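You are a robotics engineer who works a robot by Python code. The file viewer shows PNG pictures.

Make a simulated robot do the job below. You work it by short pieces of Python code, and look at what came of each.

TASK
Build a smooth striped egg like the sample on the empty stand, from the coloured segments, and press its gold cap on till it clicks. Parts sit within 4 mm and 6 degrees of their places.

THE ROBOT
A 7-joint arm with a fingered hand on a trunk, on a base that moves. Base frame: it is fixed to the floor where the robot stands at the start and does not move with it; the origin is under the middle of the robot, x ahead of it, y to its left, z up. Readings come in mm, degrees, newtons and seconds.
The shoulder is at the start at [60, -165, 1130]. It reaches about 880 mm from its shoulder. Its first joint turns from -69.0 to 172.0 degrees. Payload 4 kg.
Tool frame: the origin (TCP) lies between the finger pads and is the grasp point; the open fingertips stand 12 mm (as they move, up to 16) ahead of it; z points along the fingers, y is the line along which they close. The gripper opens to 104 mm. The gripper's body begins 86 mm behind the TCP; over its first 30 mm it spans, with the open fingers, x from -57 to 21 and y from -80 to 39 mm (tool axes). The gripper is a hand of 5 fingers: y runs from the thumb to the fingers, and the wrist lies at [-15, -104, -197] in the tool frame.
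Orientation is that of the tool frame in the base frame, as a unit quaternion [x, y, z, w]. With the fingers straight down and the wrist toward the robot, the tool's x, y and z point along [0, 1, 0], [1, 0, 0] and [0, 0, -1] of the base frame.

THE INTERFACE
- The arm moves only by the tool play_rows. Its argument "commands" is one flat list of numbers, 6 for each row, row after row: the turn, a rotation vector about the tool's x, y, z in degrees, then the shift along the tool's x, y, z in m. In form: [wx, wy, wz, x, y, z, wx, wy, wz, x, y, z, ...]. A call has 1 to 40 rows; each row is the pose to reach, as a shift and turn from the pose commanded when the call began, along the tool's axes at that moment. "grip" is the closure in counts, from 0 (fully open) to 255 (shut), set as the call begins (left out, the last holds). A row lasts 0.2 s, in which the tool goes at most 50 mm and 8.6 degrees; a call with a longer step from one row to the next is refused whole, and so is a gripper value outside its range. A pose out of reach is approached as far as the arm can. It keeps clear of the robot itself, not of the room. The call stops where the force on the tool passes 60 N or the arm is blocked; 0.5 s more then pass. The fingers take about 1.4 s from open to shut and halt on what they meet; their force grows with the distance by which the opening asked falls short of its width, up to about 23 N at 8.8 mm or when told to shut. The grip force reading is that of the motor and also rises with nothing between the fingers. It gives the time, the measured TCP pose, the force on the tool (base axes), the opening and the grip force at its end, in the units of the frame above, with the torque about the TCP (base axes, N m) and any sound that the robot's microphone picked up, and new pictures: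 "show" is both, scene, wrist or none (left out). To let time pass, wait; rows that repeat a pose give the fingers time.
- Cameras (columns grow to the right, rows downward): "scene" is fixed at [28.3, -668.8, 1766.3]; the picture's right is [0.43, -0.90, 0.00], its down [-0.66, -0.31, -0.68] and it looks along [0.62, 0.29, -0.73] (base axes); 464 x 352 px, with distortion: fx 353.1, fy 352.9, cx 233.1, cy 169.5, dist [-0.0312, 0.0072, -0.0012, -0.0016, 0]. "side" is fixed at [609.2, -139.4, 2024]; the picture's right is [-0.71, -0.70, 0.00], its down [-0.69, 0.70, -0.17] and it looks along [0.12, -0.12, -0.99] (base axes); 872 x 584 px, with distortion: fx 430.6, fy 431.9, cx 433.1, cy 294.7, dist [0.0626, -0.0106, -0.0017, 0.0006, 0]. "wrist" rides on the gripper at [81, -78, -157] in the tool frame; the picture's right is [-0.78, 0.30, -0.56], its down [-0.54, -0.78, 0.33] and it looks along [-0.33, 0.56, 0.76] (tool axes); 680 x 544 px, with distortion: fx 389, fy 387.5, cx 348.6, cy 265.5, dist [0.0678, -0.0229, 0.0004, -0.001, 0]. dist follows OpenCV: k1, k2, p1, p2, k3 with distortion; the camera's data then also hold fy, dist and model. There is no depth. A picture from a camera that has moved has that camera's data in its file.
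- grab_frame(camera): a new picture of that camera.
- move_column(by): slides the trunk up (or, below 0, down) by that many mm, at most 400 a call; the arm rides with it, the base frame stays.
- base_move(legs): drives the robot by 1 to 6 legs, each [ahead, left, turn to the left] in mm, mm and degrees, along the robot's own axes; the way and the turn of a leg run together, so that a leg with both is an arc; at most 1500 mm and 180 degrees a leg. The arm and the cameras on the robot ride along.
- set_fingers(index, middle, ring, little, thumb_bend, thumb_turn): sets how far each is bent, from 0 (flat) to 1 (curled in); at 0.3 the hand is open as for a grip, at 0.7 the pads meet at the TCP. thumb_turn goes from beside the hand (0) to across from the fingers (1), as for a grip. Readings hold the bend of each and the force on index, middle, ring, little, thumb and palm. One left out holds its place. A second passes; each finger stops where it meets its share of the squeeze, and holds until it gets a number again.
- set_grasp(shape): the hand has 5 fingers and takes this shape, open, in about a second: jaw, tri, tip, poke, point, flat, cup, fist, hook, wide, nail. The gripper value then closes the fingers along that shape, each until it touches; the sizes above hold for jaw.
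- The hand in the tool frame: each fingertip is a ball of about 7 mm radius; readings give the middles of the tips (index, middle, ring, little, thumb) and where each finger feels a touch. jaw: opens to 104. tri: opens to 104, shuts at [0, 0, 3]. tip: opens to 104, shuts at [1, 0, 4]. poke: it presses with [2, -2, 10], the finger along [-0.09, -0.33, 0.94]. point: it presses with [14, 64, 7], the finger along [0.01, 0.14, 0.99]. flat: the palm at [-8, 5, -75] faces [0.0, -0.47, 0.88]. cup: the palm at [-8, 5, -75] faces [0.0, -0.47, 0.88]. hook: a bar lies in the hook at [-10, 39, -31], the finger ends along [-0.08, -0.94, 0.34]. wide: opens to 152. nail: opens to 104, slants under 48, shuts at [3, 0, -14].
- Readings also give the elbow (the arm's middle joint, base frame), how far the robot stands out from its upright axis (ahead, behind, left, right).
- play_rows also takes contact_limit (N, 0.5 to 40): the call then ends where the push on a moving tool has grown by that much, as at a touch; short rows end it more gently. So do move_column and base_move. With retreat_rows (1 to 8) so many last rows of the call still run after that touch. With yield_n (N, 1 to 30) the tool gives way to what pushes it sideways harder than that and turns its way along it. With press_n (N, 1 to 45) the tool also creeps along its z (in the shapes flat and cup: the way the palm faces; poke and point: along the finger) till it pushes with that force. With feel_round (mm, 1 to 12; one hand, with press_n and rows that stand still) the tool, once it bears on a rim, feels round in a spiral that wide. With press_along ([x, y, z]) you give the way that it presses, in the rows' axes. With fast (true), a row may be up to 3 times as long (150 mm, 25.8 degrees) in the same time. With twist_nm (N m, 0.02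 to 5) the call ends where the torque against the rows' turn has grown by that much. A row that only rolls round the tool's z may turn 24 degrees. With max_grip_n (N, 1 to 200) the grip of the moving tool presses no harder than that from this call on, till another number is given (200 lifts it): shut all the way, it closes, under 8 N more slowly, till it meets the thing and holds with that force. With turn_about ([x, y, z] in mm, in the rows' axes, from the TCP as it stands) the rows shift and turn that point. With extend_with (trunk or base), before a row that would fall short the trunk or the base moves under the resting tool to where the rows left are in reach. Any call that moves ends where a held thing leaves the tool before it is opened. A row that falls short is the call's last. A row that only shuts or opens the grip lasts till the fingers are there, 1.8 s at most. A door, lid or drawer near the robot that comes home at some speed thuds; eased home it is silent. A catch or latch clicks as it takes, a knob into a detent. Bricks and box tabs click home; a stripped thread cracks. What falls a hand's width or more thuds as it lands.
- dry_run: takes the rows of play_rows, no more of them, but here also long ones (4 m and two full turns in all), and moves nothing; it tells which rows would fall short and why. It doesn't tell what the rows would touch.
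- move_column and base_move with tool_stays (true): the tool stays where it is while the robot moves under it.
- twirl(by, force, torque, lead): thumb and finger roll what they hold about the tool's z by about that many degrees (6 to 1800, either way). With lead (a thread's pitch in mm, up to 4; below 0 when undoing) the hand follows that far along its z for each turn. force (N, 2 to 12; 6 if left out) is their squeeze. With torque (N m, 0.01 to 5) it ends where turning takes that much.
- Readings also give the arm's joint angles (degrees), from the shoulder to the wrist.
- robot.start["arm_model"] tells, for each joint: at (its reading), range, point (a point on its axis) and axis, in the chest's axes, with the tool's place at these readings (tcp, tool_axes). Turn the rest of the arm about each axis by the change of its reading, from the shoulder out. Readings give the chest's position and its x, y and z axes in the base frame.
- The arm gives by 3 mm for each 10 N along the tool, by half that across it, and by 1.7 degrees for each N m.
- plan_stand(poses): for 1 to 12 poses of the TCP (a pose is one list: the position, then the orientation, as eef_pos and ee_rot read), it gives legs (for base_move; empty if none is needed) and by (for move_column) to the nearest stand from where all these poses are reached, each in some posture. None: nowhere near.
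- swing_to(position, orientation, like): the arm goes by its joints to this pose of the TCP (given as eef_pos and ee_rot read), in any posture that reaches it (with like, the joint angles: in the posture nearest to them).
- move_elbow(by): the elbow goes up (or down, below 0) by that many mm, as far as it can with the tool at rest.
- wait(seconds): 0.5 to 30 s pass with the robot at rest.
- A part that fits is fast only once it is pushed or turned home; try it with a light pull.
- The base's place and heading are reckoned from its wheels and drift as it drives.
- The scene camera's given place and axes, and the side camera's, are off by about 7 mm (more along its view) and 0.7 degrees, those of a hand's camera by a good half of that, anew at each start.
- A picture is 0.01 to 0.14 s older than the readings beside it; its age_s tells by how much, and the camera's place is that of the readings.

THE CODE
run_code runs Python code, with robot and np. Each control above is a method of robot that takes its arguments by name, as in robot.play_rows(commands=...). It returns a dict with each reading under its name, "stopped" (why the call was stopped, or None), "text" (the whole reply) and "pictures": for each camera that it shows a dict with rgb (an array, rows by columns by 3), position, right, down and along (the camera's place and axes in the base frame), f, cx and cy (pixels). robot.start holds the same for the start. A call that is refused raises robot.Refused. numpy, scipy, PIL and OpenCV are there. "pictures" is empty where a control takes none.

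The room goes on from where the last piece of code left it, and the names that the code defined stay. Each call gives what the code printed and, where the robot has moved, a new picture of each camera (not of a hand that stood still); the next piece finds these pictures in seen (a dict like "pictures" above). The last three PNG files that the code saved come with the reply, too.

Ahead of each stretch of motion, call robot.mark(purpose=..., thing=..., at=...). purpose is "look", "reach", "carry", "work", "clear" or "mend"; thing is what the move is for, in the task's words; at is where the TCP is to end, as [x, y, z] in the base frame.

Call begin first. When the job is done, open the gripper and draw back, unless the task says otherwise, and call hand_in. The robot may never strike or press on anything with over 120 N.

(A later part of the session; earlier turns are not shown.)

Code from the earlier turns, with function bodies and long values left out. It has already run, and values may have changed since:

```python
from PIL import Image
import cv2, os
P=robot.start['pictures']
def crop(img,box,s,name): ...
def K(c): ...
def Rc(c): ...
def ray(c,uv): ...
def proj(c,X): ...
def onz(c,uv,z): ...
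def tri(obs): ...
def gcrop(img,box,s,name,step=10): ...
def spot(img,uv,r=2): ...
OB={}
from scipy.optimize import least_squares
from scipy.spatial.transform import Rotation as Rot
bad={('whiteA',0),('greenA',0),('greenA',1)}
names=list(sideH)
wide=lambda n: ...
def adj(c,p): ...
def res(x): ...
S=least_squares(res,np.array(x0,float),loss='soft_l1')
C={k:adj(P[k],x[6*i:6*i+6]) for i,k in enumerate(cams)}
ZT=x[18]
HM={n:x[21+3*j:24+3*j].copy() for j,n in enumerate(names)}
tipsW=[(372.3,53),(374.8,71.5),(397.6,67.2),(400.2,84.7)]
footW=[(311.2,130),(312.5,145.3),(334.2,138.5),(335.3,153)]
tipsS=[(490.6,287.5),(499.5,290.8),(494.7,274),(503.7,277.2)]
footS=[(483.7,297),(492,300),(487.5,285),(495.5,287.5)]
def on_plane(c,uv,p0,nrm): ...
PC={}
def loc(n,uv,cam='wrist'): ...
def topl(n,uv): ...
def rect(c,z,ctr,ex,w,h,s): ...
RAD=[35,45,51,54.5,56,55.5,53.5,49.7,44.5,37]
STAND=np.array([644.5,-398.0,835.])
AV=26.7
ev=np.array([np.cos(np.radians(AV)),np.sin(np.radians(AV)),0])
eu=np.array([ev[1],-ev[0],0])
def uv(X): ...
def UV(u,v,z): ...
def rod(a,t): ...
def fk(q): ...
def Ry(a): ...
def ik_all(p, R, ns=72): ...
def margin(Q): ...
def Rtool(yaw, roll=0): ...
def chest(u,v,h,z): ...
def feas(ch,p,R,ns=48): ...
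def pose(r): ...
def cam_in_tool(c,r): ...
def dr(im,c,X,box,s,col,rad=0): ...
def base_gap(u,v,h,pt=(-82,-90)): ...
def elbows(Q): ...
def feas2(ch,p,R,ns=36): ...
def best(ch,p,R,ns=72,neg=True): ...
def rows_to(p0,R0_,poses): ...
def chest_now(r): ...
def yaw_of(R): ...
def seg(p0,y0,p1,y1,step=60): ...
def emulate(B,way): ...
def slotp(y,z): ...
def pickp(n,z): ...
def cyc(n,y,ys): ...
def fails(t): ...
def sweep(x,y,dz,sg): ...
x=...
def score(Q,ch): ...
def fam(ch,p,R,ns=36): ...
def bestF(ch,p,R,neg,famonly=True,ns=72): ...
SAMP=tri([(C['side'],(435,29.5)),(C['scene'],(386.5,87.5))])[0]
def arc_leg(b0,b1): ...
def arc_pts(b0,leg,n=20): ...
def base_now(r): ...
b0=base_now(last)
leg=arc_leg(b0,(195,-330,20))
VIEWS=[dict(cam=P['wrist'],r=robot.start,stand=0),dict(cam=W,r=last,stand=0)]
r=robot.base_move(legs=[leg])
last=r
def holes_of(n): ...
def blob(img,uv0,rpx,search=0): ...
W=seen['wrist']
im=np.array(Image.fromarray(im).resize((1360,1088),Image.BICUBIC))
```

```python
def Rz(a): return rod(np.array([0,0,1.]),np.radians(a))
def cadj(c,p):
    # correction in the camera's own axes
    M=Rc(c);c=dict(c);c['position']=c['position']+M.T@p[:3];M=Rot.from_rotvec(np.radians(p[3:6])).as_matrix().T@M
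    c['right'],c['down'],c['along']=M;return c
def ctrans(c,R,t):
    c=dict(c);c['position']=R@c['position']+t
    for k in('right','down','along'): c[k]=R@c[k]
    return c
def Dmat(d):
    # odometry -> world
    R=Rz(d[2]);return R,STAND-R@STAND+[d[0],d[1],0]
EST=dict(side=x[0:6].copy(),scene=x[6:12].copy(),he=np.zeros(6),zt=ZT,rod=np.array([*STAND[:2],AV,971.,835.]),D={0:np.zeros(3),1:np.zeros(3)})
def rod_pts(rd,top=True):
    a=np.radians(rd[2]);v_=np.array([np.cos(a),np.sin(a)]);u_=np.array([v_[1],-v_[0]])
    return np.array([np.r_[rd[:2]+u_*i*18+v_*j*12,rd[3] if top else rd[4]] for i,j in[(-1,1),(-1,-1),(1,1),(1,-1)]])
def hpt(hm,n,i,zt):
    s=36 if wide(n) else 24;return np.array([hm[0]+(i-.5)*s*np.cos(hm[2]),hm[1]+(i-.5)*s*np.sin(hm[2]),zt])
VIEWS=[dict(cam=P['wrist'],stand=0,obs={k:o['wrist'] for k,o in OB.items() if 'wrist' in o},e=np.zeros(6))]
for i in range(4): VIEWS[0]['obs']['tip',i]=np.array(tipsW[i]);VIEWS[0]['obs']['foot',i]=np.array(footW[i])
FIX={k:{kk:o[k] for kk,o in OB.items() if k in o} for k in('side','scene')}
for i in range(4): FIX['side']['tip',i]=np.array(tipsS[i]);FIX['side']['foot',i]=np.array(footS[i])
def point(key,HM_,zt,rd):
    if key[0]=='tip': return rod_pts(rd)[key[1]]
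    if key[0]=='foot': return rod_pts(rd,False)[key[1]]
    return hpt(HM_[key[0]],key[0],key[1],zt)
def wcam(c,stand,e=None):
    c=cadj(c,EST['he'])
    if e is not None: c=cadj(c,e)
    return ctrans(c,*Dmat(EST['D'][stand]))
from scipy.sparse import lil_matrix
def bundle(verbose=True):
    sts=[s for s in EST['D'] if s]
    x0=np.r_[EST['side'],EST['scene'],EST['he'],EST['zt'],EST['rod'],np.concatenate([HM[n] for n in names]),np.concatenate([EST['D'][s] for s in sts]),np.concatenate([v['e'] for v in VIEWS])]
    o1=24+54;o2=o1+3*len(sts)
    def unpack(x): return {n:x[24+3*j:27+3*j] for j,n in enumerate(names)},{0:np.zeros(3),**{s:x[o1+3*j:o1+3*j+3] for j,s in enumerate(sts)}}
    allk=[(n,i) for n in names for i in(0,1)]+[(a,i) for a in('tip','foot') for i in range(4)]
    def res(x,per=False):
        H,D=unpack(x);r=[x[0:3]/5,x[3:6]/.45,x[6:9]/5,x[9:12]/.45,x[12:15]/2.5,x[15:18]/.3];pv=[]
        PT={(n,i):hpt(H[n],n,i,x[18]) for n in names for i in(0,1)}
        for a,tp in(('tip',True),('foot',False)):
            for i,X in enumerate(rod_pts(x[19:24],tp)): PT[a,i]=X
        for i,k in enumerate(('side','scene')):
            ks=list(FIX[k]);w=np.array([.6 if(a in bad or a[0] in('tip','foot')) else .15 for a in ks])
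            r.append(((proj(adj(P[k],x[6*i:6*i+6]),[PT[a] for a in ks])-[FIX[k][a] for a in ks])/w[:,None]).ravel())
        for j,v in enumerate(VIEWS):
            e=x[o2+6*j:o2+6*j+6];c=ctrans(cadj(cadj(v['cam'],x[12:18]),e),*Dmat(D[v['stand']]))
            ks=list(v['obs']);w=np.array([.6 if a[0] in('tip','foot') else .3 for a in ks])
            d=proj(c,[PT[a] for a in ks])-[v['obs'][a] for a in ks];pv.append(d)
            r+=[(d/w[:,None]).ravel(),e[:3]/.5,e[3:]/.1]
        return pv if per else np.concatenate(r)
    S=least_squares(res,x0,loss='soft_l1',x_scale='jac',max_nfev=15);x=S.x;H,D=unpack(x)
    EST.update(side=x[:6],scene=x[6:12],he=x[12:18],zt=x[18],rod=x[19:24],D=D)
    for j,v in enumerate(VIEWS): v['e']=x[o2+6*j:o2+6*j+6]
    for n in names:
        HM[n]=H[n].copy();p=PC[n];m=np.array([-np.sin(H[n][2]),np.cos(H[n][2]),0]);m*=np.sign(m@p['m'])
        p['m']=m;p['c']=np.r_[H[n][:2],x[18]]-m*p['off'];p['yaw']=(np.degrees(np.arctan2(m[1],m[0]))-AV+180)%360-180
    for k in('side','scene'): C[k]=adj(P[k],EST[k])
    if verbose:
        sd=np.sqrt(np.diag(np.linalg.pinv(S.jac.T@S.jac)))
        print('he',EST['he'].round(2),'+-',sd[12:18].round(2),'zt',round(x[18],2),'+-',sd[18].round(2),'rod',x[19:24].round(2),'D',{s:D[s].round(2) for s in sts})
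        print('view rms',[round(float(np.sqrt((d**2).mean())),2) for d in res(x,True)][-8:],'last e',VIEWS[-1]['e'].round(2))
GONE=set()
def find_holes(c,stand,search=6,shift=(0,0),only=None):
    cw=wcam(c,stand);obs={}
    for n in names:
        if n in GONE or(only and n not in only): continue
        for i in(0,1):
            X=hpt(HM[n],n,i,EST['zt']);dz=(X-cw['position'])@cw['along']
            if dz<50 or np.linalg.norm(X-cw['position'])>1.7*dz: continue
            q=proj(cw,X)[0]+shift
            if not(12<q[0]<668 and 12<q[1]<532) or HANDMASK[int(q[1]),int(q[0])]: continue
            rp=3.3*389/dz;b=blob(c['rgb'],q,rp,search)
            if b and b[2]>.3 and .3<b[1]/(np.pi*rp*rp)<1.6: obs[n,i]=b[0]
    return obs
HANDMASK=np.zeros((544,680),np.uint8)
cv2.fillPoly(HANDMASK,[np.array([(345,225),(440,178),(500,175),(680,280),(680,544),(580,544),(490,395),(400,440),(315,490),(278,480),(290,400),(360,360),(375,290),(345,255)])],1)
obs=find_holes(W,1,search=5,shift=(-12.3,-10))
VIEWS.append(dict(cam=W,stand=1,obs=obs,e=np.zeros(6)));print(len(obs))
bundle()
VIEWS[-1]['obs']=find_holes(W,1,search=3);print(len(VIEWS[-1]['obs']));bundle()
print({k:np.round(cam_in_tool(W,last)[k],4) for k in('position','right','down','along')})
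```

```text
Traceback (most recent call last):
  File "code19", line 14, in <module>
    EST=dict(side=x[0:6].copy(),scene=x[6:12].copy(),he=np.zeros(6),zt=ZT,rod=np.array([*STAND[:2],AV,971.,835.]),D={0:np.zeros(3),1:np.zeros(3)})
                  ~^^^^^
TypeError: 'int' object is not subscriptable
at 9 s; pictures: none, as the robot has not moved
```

```python
EST=dict(side=S.x[0:6].copy(),scene=S.x[6:12].copy(),he=np.zeros(6),zt=ZT,rod=np.array([*STAND[:2],AV,971.,835.]),D={0:np.zeros(3),1:np.zeros(3)})
def rod_pts(rd,top=True):
    a=np.radians(rd[2]);v_=np.array([np.cos(a),np.sin(a)]);u_=np.array([v_[1],-v_[0]])
    return np.array([np.r_[rd[:2]+u_*i*18+v_*j*12,rd[3] if top else rd[4]] for i,j in[(-1,1),(-1,-1),(1,1),(1,-1)]])
def hpt(hm,n,i,zt):
    s=36 if wide(n) else 24;return np.array([hm[0]+(i-.5)*s*np.cos(hm[2]),hm[1]+(i-.5)*s*np.sin(hm[2]),zt])
VIEWS=[dict(cam=P['wrist'],stand=0,obs={k:o['wrist'] for k,o in OB.items() if 'wrist' in o},e=np.zeros(6))]
for i in range(4): VIEWS[0]['obs']['tip',i]=np.array(tipsW[i]);VIEWS[0]['obs']['foot',i]=np.array(footW[i])
FIX={k:{kk:o[k] for kk,o in OB.items() if k in o} for k in('side','scene')}
for i in range(4): FIX['side']['tip',i]=np.array(tipsS[i]);FIX['side']['foot',i]=np.array(footS[i])
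def wcam(c,stand,e=None):
    c=cadj(c,EST['he'])
    if e is not None: c=cadj(c,e)
    return ctrans(c,*Dmat(EST['D'][stand]))
def bundle(verbose=True):
    sts=[s for s in EST['D'] if s]
    x0=np.r_[EST['side'],EST['scene'],EST['he'],EST['zt'],EST['rod'],np.concatenate([HM[n] for n in names]),np.concatenate([EST['D'][s] for s in sts]),np.concatenate([v['e'] for v in VIEWS])]
    o1=24+54;o2=o1+3*len(sts)
    def unpack(x): return {n:x[24+3*j:27+3*j] for j,n in enumerate(names)},{0:np.zeros(3),**{s:x[o1+3*j:o1+3*j+3] for j,s in enumerate(sts)}}
    def res(x,per=False):
        H,D=unpack(x);r=[x[0:3]/5,x[3:6]/.45,x[6:9]/5,x[9:12]/.45,x[12:15]/2.5,x[15:18]/.3];pv=[]
        PT={(n,i):hpt(H[n],n,i,x[18]) for n in names for i in(0,1)}
        for a,tp in(('tip',True),('foot',False)):
            for i,X in enumerate(rod_pts(x[19:24],tp)): PT[a,i]=X
        for i,k in enumerate(('side','scene')):
            ks=list(FIX[k]);w=np.array([.6 if(a in bad or a[0] in('tip','foot')) else .15 for a in ks])
            r.append(((proj(adj(P[k],x[6*i:6*i+6]),[PT[a] for a in ks])-[FIX[k][a] for a in ks])/w[:,None]).ravel())
        for j,v in enumerate(VIEWS):
            e=x[o2+6*j:o2+6*j+6];c=ctrans(cadj(cadj(v['cam'],x[12:18]),e),*Dmat(D[v['stand']]))
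            ks=list(v['obs']);w=np.array([.6 if a[0] in('tip','foot') else .3 for a in ks])
            d=proj(c,[PT[a] for a in ks])-[v['obs'][a] for a in ks];pv.append(d)
            r+=[(d/w[:,None]).ravel(),e[:3]/.5,e[3:]/.1]
        return pv if per else np.concatenate(r)
    S=least_squares(res,x0,loss='soft_l1',x_scale='jac',max_nfev=15);x=S.x;H,D=unpack(x)
    EST.update(side=x[:6],scene=x[6:12],he=x[12:18],zt=x[18],rod=x[19:24],D=D)
    for j,v in enumerate(VIEWS): v['e']=x[o2+6*j:o2+6*j+6]
    for n in names:
        HM[n]=H[n].copy();p=PC[n];m=np.array([-np.sin(H[n][2]),np.cos(H[n][2]),0]);m*=np.sign(m@p['m'])
        p['m']=m;p['c']=np.r_[H[n][:2],x[18]]-m*p['off'];p['yaw']=(np.degrees(np.arctan2(m[1],m[0]))-AV+180)%360-180
    for k in('side','scene'): C[k]=adj(P[k],EST[k])
    if verbose:
        sd=np.sqrt(np.diag(np.linalg.pinv(S.jac.T@S.jac)))
        print('he',EST['he'].round(2),'+-',sd[12:18].round(2),'zt',round(x[18],2),'+-',sd[18].round(2),'rod',x[19:24].round(2),'D',{s:D[s].round(2) for s in sts})
        print('view rms',[round(float(np.sqrt((d**2).mean())),2) for d in res(x,True)][-8:],'last e',VIEWS[-1]['e'].round(2))
GONE=set()
def find_holes(c,stand,search=6,shift=(0,0),only=None):
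    cw=wcam(c,stand);obs={}
    for n in names:
        if n in GONE or(only and n not in only): continue
        for i in(0,1):
            X=hpt(HM[n],n,i,EST['zt']);dz=(X-cw['position'])@cw['along']
            if dz<50 or np.linalg.norm(X-cw['position'])>1.7*dz: continue
            q=proj(cw,X)[0]+shift
            if not(12<q[0]<668 and 12<q[1]<532) or HANDMASK[int(q[1]),int(q[0])]: continue
            rp=3.3*389/dz;b=blob(c['rgb'],q,rp,search)
            if b and b[2]>.3 and .3<b[1]/(np.pi*rp*rp)<1.6: obs[n,i]=b[0]
    return obs
HANDMASK=np.zeros((544,680),np.uint8)
cv2.fillPoly(HANDMASK,[np.array([(345,225),(440,178),(500,175),(680,280),(680,544),(580,544),(490,395),(400,440),(315,490),(278,480),(290,400),(360,360),(375,290),(345,255)])],1)
obs=find_holes(W,1,search=5,shift=(-12.3,-10))
VIEWS.append(dict(cam=W,stand=1,obs=obs,e=np.zeros(6)));print(len(obs))
bundle()
VIEWS[-1]['obs']=find_holes(W,1,search=3);print(len(VIEWS[-1]['obs']));bundle()
print({k:np.round(cam_in_tool(W,last)[k],4) for k in('position','right','down','along')})
```

```text
19
he [ 0.13  0.59 -0.09 -0.08  0.04  0.09] +- [2.22 2.33 2.2  0.19 0.16 0.2 ] zt 812.14 +- 2.83 rod [ 644.55 -398.13   26.65  970.78  835.08] D {1: array([ 13.93, -10.9 ,  -0.54])}
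view rms [0.2, 0.19] last e [-0.66 -0.43 -0.18  0.05 -0.11 -0.07]
18
he [-0.35  0.8  -0.95 -0.46  0.24  0.1 ] +- [2.25 2.38 2.38 0.17 0.13 0.2 ] zt 811.62 +- 2.85 rod [ 644.16 -397.96   26.62  970.4   834.47] D {1: array([ 9.61, -8.13, -0.19])}
view rms [0.19, 0.09] last e [ 0.06 -0.04 -0.09 -0.02  0.01 -0.02]
{'position': array([  80.1343,  -80.3622, -157.6125]), 'right': array([-0.7785,  0.2928, -0.5552]), 'down': array([-0.5328, -0.7758,  0.3381]), 'along': array([-0.3317,  0.559 ,  0.7599])}
at 9 s; pictures: none, as the robot has not moved
```

```python
p0,R_=pose(robot.start)
X,e=tri([(C['side'],(665.3,446.5)),(C['scene'],(105.5,245.5))]);print('housing in tool',R_.T@(X-p0),e,'side px->mm',np.linalg.norm(X-C['side']['position'])/431)
X2,e=tri([(C['side'],(676,454)),(C['scene'],(98,247))]);print('cable',R_.T@(X2-p0),e)
SAMP=tri([(C['side'],(435,29.5)),(C['scene'],(386.5,87.5))])[0];print(uv(SAMP),SAMP[2])
cw=wcam(W,1,VIEWS[1]['e']);c0=wcam(P['wrist'],0,VIEWS[0]['e'])
for a,b in[((508,85),(272.5,257)),((551,109.5),(353,351.5)),((493.7,30.3),(340,203.5)),((474,111),(246.5,279))]:
    X,e=tri([(c0,a),(cw,b)]);print('pedestal',uv(X).round(1),X[2].round(1),e)
im=np.array(Image.fromarray(P['wrist']['rgb']).crop((480,0,640,120)).resize((1120,840),Image.BICUBIC))
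th=np.linspace(0,2*np.pi,60)
zb=835+90
for k,rr in enumerate(RAD): dr(im,c0,np.c_[SAMP[0]+rr*np.cos(th),SAMP[1]+rr*np.sin(th),th*0+zb+14*k],(480,0),7,(0,255,255))
Image.fromarray(im).save('a.png')
for roll in(0,5,8,-8):
    Rr=Rtool(PC['blueA']['yaw'],roll);t=PC['blueA']['c']+PC['blueA']['m']*22;t[2]=815
    hc=t+Rr@(R_.T@(tri([(C['side'],(665.3,446.5)),(C['scene'],(105.5,245.5))])[0]-p0));print(roll,uv(hc).round(1),hc[2].round(),'to egg axis',np.linalg.norm((hc-SAMP)[:2]).round(1))
```

```text
housing in tool [  83.09371419  -79.67662826 -173.48430421] [array([-0. , -0.1]), array([-0.,  0.])] side px->mm 2.1081992938130325
cable [  83.53017902  -92.8166105  -188.17762296] [array([0. , 0.1]), array([ 0.1, -0. ])]
[510.18494564 328.95763376] 1091.471361001661
pedestal [434.3 258.4] 885.3 [array([-0. , -0.2]), array([-0.2,  0.4])]
pedestal [591.8 257.3] 887.8 [array([0. , 0.4]), array([ 0.2, -0.6])]
pedestal [435.5 408.8] 885.0 [array([-0. ,  0.1]), array([ 0.1, -0.1])]
pedestal [433.9 257.9] 799.8 [array([0. , 0.5]), array([ 0.3, -0.7])]
0 [527.  249.4] 988.0 to egg axis 81.3
5 [525.7 234. ] 995.0 to egg axis 96.2
8 [525.  224.5] 998.0 to egg axis 105.4
-8 [528.8 272.7] 975.0 to egg axis 59.3
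at 9 s; pictures: a.png
```

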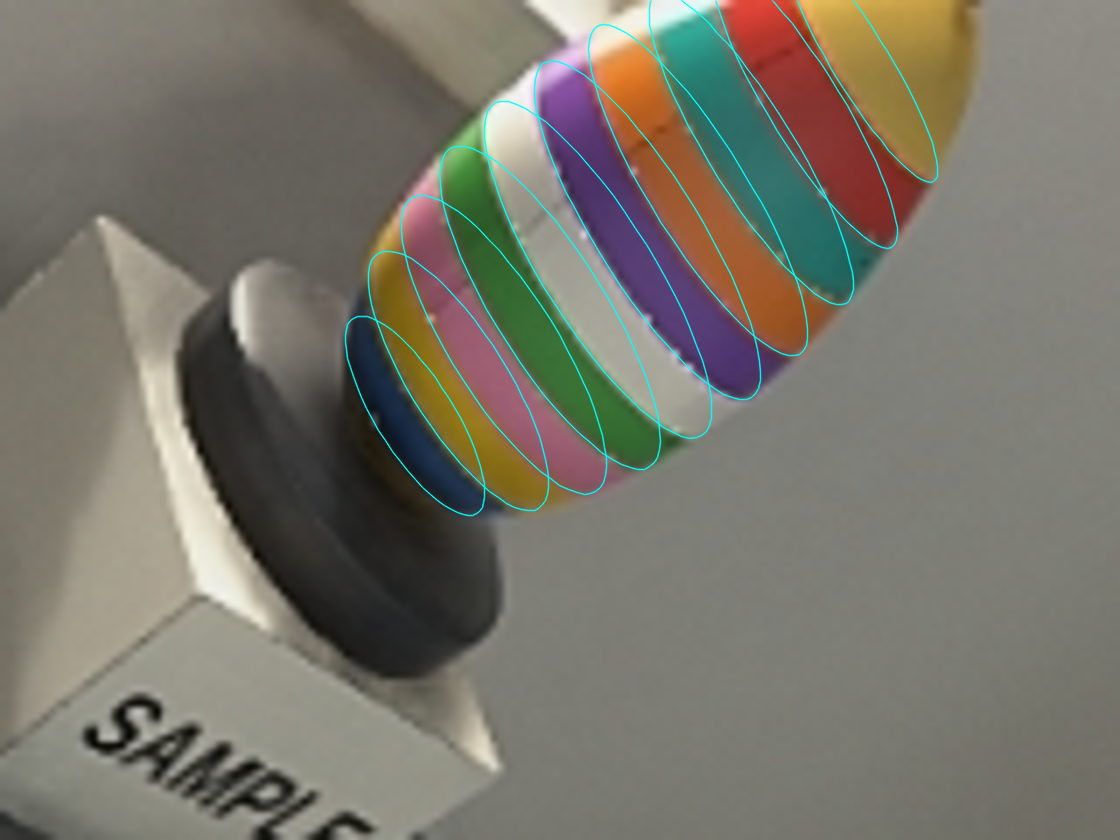

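```python
gcrop(P['side']['rgb'],(200,0,480,300),4,'a.png',20)
gcrop(P['scene']['rgb'],(60,60,430,260),4,'b.png',20)
def line_vz(a,b):
    A=[];B_=[]
    for c,q in(a,b):
        d=ray(c,q)[0];n=np.cross(d,eu);A.append([n@ev,n[2]]);B_.append(n@(c['position']-np.r_[STAND[:2],0]))
    return np.linalg.solve(A,B_).round(1)
for nm,a,b in[('tube1',(463.3,231),(278.6,184.3)),('tube2',(404.3,252),(244.7,156)),('tube3',(346.7,342.5),(169.3,144.3)),('tube4',(390.5,412.7),(122.5,169.3)),('redegg',(401.3,365.5),(161.3,179)),('orn',(388.3,278.3),(222,153)),('pole',(420,484),(70.5,153))]:
    X,e=tri([(C['side'],a),(C['scene'],b)]);print(nm,uv(X).round(0),X[2].round(0),e)
```

```text
tube1 [146. 123.] 836.0 [array([ 0. , -0.3]), array([-0.2,  0.1])]
tube2 [ 35. 263.] 836.0 [array([-0., -0.]), array([0., 0.])]
tube3 [-254.  331.] 836.0 [array([ 0. , -0.4]), array([-0.2,  0.1])]
tube4 [-387.  154.] 888.0 [array([-0. ,  0.2]), array([ 0.1, -0. ])]
redegg [-268.  171.] 816.0 [array([-0., -0.]), array([-0.,  0.])]
orn [-51. 282.] 835.0 [array([-0. , -0.2]), array([-0.1,  0. ])]
pole [-473.   41.] 1077.0 [array([-0.1, -2.3]), array([-1.6,  0.1])]
at 9 s; pictures: a.png, b.png
```

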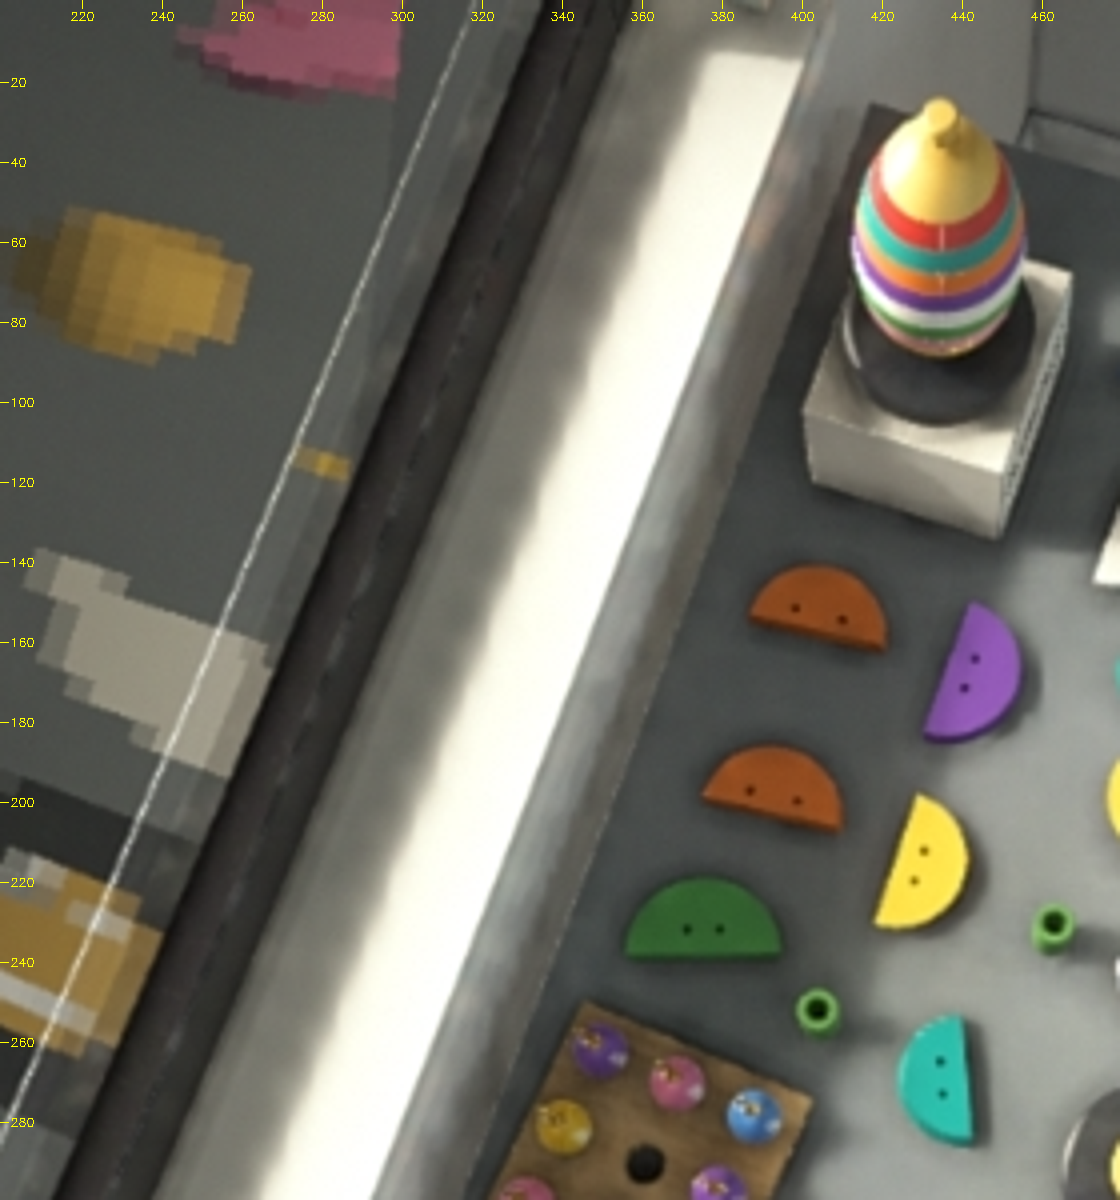

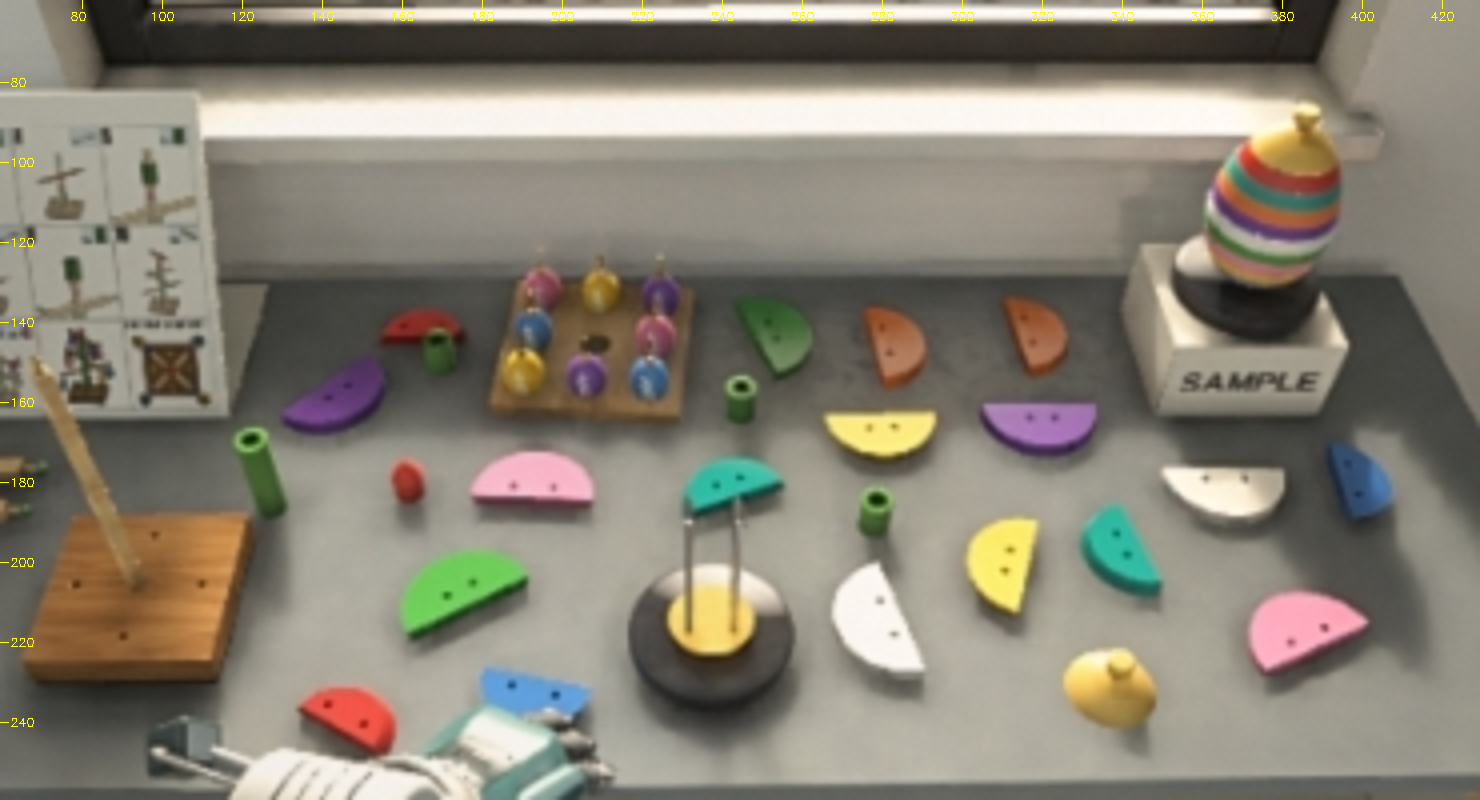

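```python
print('sill edge',line_vz((C['scene'],(250,93)),(C['side'],(346,160))),'wall',line_vz((C['scene'],(250,128)),(C['side'],(366,160))),'frame',line_vz((C['scene'],(250,75)),(C['side'],(284,160))))
X,e=tri([(C['side'],(257,412)),(C['scene'],(109,82.5))]);print('poster top corner',uv(X).round(),X[2].round(),e)
X,e=tri([(C['side'],(349,420)),(C['scene'],(117,163))]);print('poster foot corner',uv(X).round(),X[2].round(),e)
def sd_box(Q,lo,hi):
    d=np.maximum(np.array(lo)-Q,Q-np.array(hi));return np.linalg.norm(np.maximum(d,0),axis=-1)+np.minimum(d.max(-1),0)
def sd_cyl(Q,u,v,r,z0,z1):
    d=np.stack([np.hypot(Q[...,0]-u,Q[...,1]-v)-r,np.maximum(z0-Q[...,2],Q[...,2]-z1)],-1);return np.linalg.norm(np.maximum(d,0),axis=-1)+np.minimum(d.max(-1),0)
NPL=[0]
def obstacles(Q):
    o={}
    o['sample']=np.min([sd_cyl(Q,511,330,max(RAD[k],RAD[k+1]),923+14*k,937+14*k) for k in range(9)]+[sd_cyl(Q,511,330,33,1049,1070),sd_cyl(Q,511,330,12,1049,1095),sd_cyl(Q,511,330,70,886,923)],0)
    o['pedestal']=sd_box(Q,(433,256,790),(592,410,888))
    o['wall']=np.minimum(sd_box(Q,(-2000,SILL[0],0),(2000,900,SILL[1])),sd_box(Q,(-2000,SILL[2],0),(2000,900,3000)))
    o['rods']=sd_box(Q,(-21,-15,830),(21,15,972))
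    o['stand']=sd_cyl(Q,0,0,68,790,825)
    if NPL[0]: o['egg']=sd_cyl(Q,0,0,56,835,835+14*((NPL[0]+1)//2))
    o['tubes']=np.min([sd_cyl(Q,*a) for a in[(146,123,14,790,838),(35,263,14,790,838),(-254,331,14,790,838),(-387,154,14,790,890),(-268,171,15,790,835)]],0)
    o['tray']=sd_box(Q,(-203,247,790),(-10,446,862))
    o['pole']=np.minimum(sd_cyl(Q,-473,41,10,790,1082),sd_box(Q,(-555,-40,790),(-395,120,830)))
    o['poster']=sd_box(Q,(-900,255,790),(-435,460,1050))
    if 'cap' not in GONE: o['cap']=sd_cyl(Q,*uv([746,-708,0]),37,790,842)
    return o
def hand_spheres(w=75):
    h=w/2+7
    S_=[(9,h,8,8),(-10,h,8,8),(0,-h,8,8),(9,h+6,-15,9),(-10,h+8,-15,9),(9,h+6,-40,10),(-10,h+8,-40,10),(0,-h+6,-15,10),(0,-25,-40,14),(0,-20,-65,20),(-26,5,-42,12),(-40,0,-50,12),(-28,25,-50,12),(-45,15,-60,12),(0,15,-90,24),(-35,10,-95,24),(-3,-35,-115,28),(-32,-30,-120,27),(-15,-70,-150,40),(-15,-104,-197,62),(83,-80,-173,23),(84,-93,-188,10),(55,-80,-170,8)]
    return np.array(S_,float)
def totab(X): return np.concatenate([uv(X),np.array(X)[...,2:]],-1)
def clearance(poses,w=75,held=None,skip=()):
    H=hand_spheres(w)
    if held: H=np.vstack([H,[(held*np.cos(a)*.85,-held/2+held*np.sin(a)*.85,10,10) for a in np.linspace(0,np.pi,7)]])
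    Q=totab(np.array([p+H[:,:3]@R.T for p,R in poses]))
    out={}
    for k,d in obstacles(Q).items():
        if k in skip: continue
        d=d-H[:,3];i=np.unravel_index(d.argmin(),d.shape)
        if d.min()<30: out[k]=(round(d.min()),'row',int(i[0]),'sph',int(i[1]))
    return out
def make_path(way,vmax=42,wmax=8.0,blend=35,ramp=2):
    # way: list of (position, yaw, roll); corners are rounded, yaw and roll change smoothly
    A=np.array([np.r_[p,y,ro] for p,y,ro in way],float)
    sc=np.array([1,1,1,vmax/wmax,vmax/wmax])
    L=lambda d:np.maximum(np.linalg.norm(d[...,:3],axis=-1),np.linalg.norm(d[...,3:]*sc[3:],axis=-1))
    pts=[A[0]]
    for i in range(1,len(A)-1):
        l0,l1=L(A[i]-A[i-1]),L(A[i+1]-A[i]);b=blend[i-1] if np.ndim(blend) else blend
        a=A[i]+(A[i-1]-A[i])*min(b/max(l0,1e-6),.5);c=A[i]+(A[i+1]-A[i])*min(b/max(l1,1e-6),.5)
        for t in np.linspace(0,1,12): pts.append((1-t)**2*a+2*t*(1-t)*A[i]+t*t*c)
    pts.append(A[-1]);pts=np.array(pts);s=np.r_[0,np.cumsum(L(np.diff(pts,axis=0))+1e-9)]
    n=1
    while True:
        v=np.minimum(1,np.minimum(np.arange(1,n+1),np.arange(n,0,-1))/(ramp+1.))
        if v.sum()*vmax>=s[-1]: break
        n+=1
    ss=np.cumsum(v)/v.sum()*s[-1]
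    B=np.stack([np.interp(ss,s,pts[:,j]) for j in range(5)],1)
    return [(b[:3],Rtool(b[3],b[4])) for b in B]
ST=[1]
def to_odo(p,R):
    D,t=Dmat(EST['D'][ST[0]]);return D.T@(p-t),D.T@R
def to_world(p,R):
    D,t=Dmat(EST['D'][ST[0]]);return D@p+t,D@R
def wpose(r): return to_world(*pose(r))
def roll_of(R): return np.degrees(np.arcsin(R[2,0]))
def rows_w(poses,r=None):
    p0,R_=wpose(r or last);return rows_to(p0,R_,poses)
def dry(poses):
    return robot.dry_run(commands=rows_w(poses))['text'].split('\nfingertips')[0]
SILL=(455,935,560)
def gpos(n,z):
    p=PC[n];w=p['rb']*.4+p['rt']*.6 if p['rt']<p['rb'] else p['rt'];return np.r_[(p['c']+p['m']*w/2)[:2],z]
p0,R_=wpose(last);g=gpos('blueA',865);y=PC['blueA']['yaw'];print(totab(p0),yaw_of(R_),totab(g),y,roll_of(Rtool(0,6)))
path=make_path([(p0,yaw_of(R_),0),(g-ev*70+[0,0,110],y,6),(g,y,6)],blend=60)
print(len(path),clearance(path),dry(path+[(gpos('blueA',812),Rtool(y,6))]))
```

```text
sill edge [461.6 978.7] wall [470.1 796.4] frame [621.4 957. ]
poster top corner [-449.  415.] 1060.0 [array([ 0. , -0.7]), array([-0.4,  0. ])]
poster foot corner [-447.  259.] 810.0 [array([-0. , -0.4]), array([-0.3,  0.1])]
[ 486.09524103  101.565708   1144.3       ] 19.932255222722347 [600.20774326 160.16001802 865.        ] -94.6045390589738 6.000000000000001
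19 {'sample': (29, 'row', 18, 'sph', 20)} every row is in reach
at 9 s; pictures: scene, wrist, side
```

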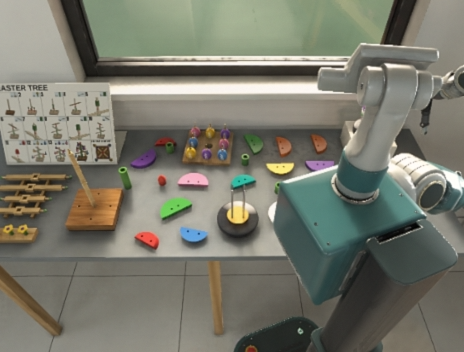

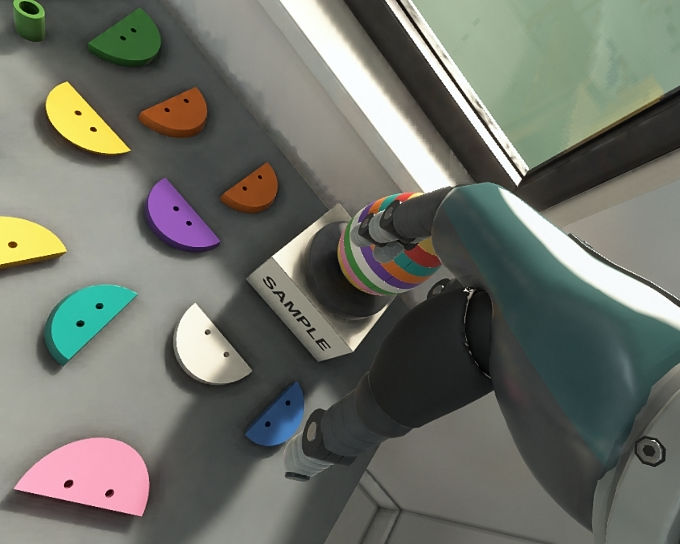

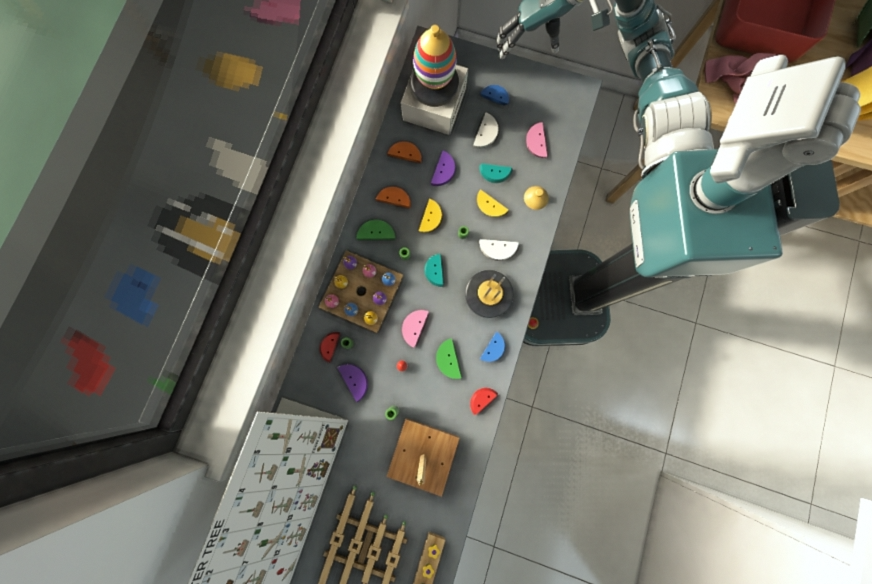

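```python
SILL=(455,985,600)
def cnt(w): return int(round(np.clip(255*(1-w/103.5),0,255)))
LOG=[]
def play(poses,show=None,**kw):
    global last
    r=robot.play_rows(commands=rows_w(poses),**kw);last=r;LOG.append(r)
    p,R=wpose(r);pe,Re=poses[-1]
    print('t',r['time'],'stop',r['stopped'],'tcp',totab(p).round(1),'yaw',round(yaw_of(R),1),'err',(p-pe).round(1),np.degrees(Rot.from_matrix(R@Re.T).as_rotvec()).round(2),'F',r['force'],'w',r['width'],'q',np.round(r['joint angles']).astype(int),{k:r[k] for k in r if k not in KEYS})
    return r
KEYS=set(robot.start)|{'commands'}
def mark(purpose,thing,p): robot.mark(purpose=purpose,thing=thing,at=[float(a) for a in to_odo(np.array(p,float),np.eye(3))[0].round(0)])
mark('reach','blue segment',gpos('blueA',814))
r=play(path,grip=cnt(67));print(r['fingertips'],r['elbow'])
```

```text
t 13.2 stop None tcp [599.8 158.9 863.3] yaw -94.6 err [-1.3 -0.2 -1.7] [ 0.14 -0.17 -0.  ] F [0.0, 0.6, -0.4] w 67.4 q [-30  74  11 109  39 -97 134] {"joints allow a turn about the tool's z of": [50.0, -100.0]}
[[8.7, 40.8, 4.3], [-8.8, 40.6, 4.2], [-24.6, -7.3, -55.4], [-36.7, -8.0, -61.4], [0.1, -41.5, 2.2]] [811.5, -1032.7, 1143.9]
at 13 s; pictures: scene, wrist, side
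```

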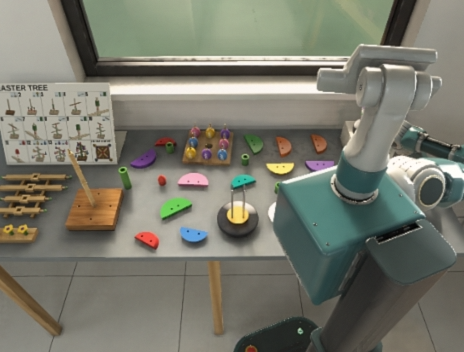

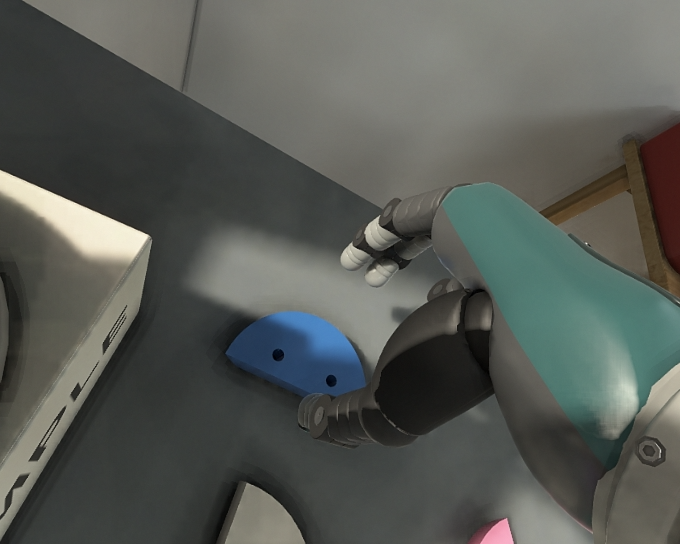

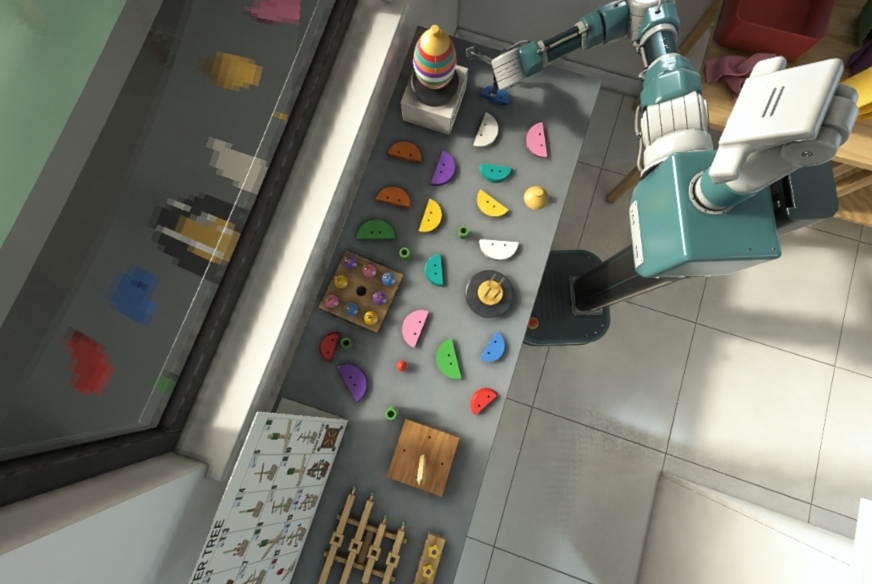

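```python
HANDMASK=np.zeros((544,680),np.uint8)
cv2.fillPoly(HANDMASK,[np.array([(336,255),(385,195),(500,175),(680,280),(680,544),(580,544),(490,395),(400,450),(320,450),(294,425),(298,395),(365,380),(385,320),(360,290)])],1)
def snap(): return robot.grab_frame(camera='wrist')['pictures']['wrist']
def outline(c,m,rt,rb,off,half,up=np.array([0,0,1.])):
    t=np.cross(m,up);th=np.linspace(0,np.pi,40)[:,None];ph=np.linspace(0,2*np.pi,20)[:,None]
    top=c+rt*(np.cos(th)*t+np.sin(th)*m);bot=c-14*up+rb*(np.cos(th)*t+np.sin(th)*m)
    return [np.vstack([top,top[:1]]),np.vstack([bot,bot[:1]])]+[c+m*off+s*half*t+3.3*(np.cos(ph)*t+np.sin(ph)*m) for s in(-1,1)]
def overlay(img,cam,curves,box,s,name,pts=None):
    im=np.array(Image.fromarray(img).crop(box).resize(((box[2]-box[0])*s,(box[3]-box[1])*s),Image.BICUBIC))
    for X in curves:
        q=(proj(cam,X)-box[:2]+.5)*s
        cv2.polylines(im,[(q*16).round().astype(np.int32)],False,(255,255,0),1,cv2.LINE_AA,4)
    for X,rr in(pts or []): dr(im,cam,[X],box,s,(0,255,255),int(rr/((X-cam['position'])@cam['along'])*389*s))
    Image.fromarray(im).save(name)
W=snap();print({k:np.round(cam_in_tool(W,last)[k],4) for k in('position','right','down','along')})
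obs=find_holes(W,1,search=8);print(obs,proj(wcam(W,1),holes_of('blueA')))
VIEWS.append(dict(cam=W,stand=1,obs=obs,e=np.zeros(6)));bundle()
cw=wcam(W,1,VIEWS[-1]['e']);p=PC['blueA'];p0,R_=wpose(last)
overlay(W['rgb'],cw,outline(p['c'],p['m'],p['rt'],p['rb'],p['off'],p['half']),(200,200,440,460),4,'a.png',[(p0+R_@np.array(t),7) for t in last['fingertips']])
print(totab(gpos('blueA',865)),PC['blueA']['yaw'])
```

```text
{'position': array([  82.2965,  -77.893 , -159.3542]), 'right': array([-0.7758,  0.296 , -0.5572]), 'down': array([-0.535 , -0.7767,  0.3324]), 'along': array([-0.3343,  0.5561,  0.7609])}
{('blueA', 0): array([277.6850402, 354.5721578]), ('blueA', 1): array([330.7672591 , 380.42775185])} [[268.55173428 356.89257597]
 [322.04318736 382.90668967]]
he [-0.79  1.44 -1.7  -0.49  0.23  0.15] +- [1.71 1.42 2.35 0.17 0.13 0.2 ] zt 811.7 +- 3.0 rod [ 643.7  -398.     26.6   970.47  834.49] D {1: array([ 9.9 , -7.42, -0.11])}
view rms [0.19, 0.09, 0.13] last e [-1.98  0.18  0.   -0.03 -0.12  0.02]
[600.30205725 159.55466021 865.        ] -94.4765406294571
at 13 s; pictures: a.png
```

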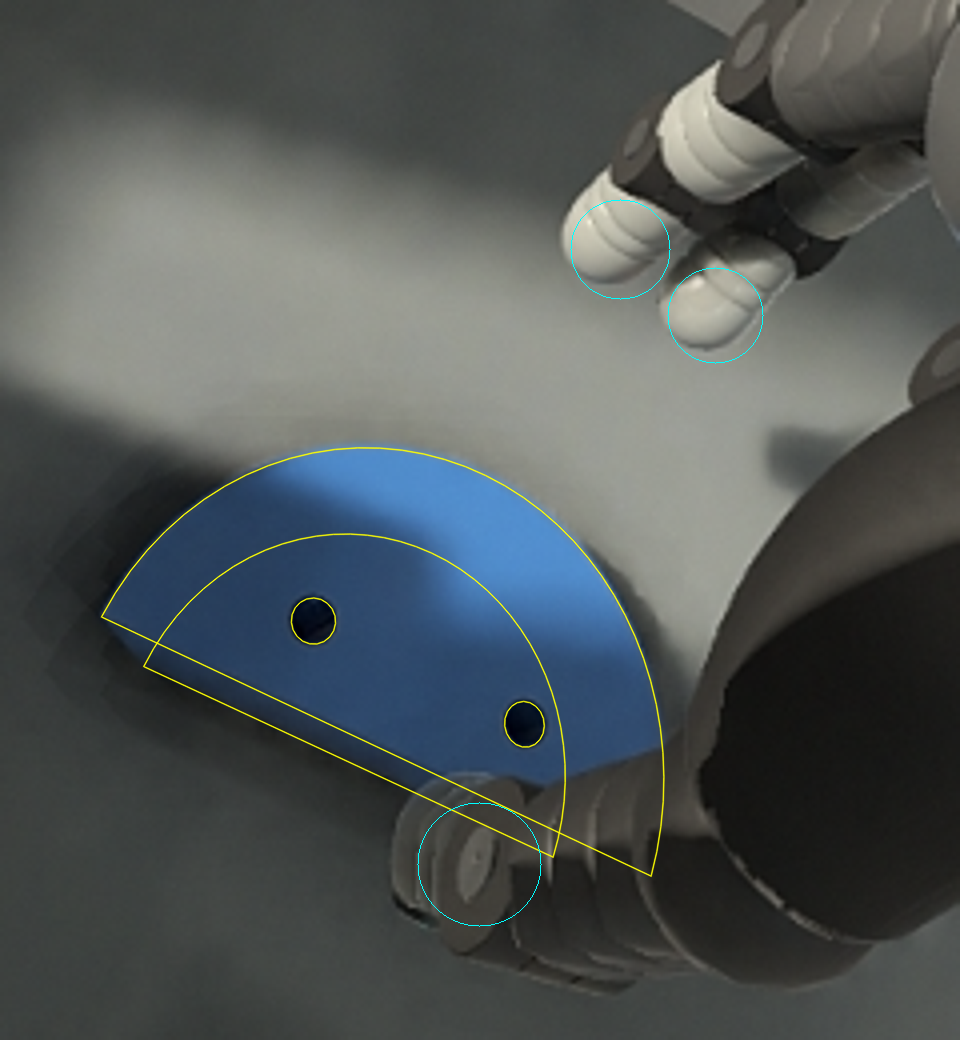

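```python
W2=snap();print(W2['position']-W['position'],W2['along']-W['along'])
M=np.array([[-0.776,0.297,-0.5567],[-0.5351,-0.7772,0.331],[-0.3344,0.5548,0.7618]]);u_,_,v_=np.linalg.svd(M);M=u_@v_
CTn=dict(W);CTn.update(position=np.array([81,-78,-157.4]),right=M[0],down=M[1],along=M[2])
def tool_from_cam(c):
    u_,_,v_=np.linalg.svd(Rc(c));R=(u_@v_).T@Rc(CTn);return c['position']-R@CTn['position'],R
pt,Rt=to_world(*tool_from_cam(W));print('tool from camera',totab(pt).round(1),'err to commanded',(pt-path[-1][0]).round(1),np.degrees(Rot.from_matrix(Rt@path[-1][1].T).as_rotvec()).round(2))
def CTt(): return cadj(CTn,EST['he'])
tips=np.array(last['fingertips'])[[0,1,4]]
print('nominal',proj(CTn,tips).round(1),'adjusted',proj(CTt(),tips).round(1))
overlay(W['rgb'],CTn,[],(325,225,405,300),12,'a.png',[(t,7) for t in tips])
overlay(W['rgb'],CTn,[],(285,380,365,455),12,'b.png',[(t,7) for t in tips])
```

```text
[0. 0. 0.] [0. 0. 0.]
tool from camera [599.6 161.3 865.5] err to commanded [0.8 1.1 0.5] [ 0.05 -0.2   0.07]
nominal [[351.1 265.3]
 [375.1 282.1]
 [313.  422.8]] adjusted [[350.9 259.4]
 [374.8 276. ]
 [314.2 414. ]]
at 13 s; pictures: a.png, b.png
```

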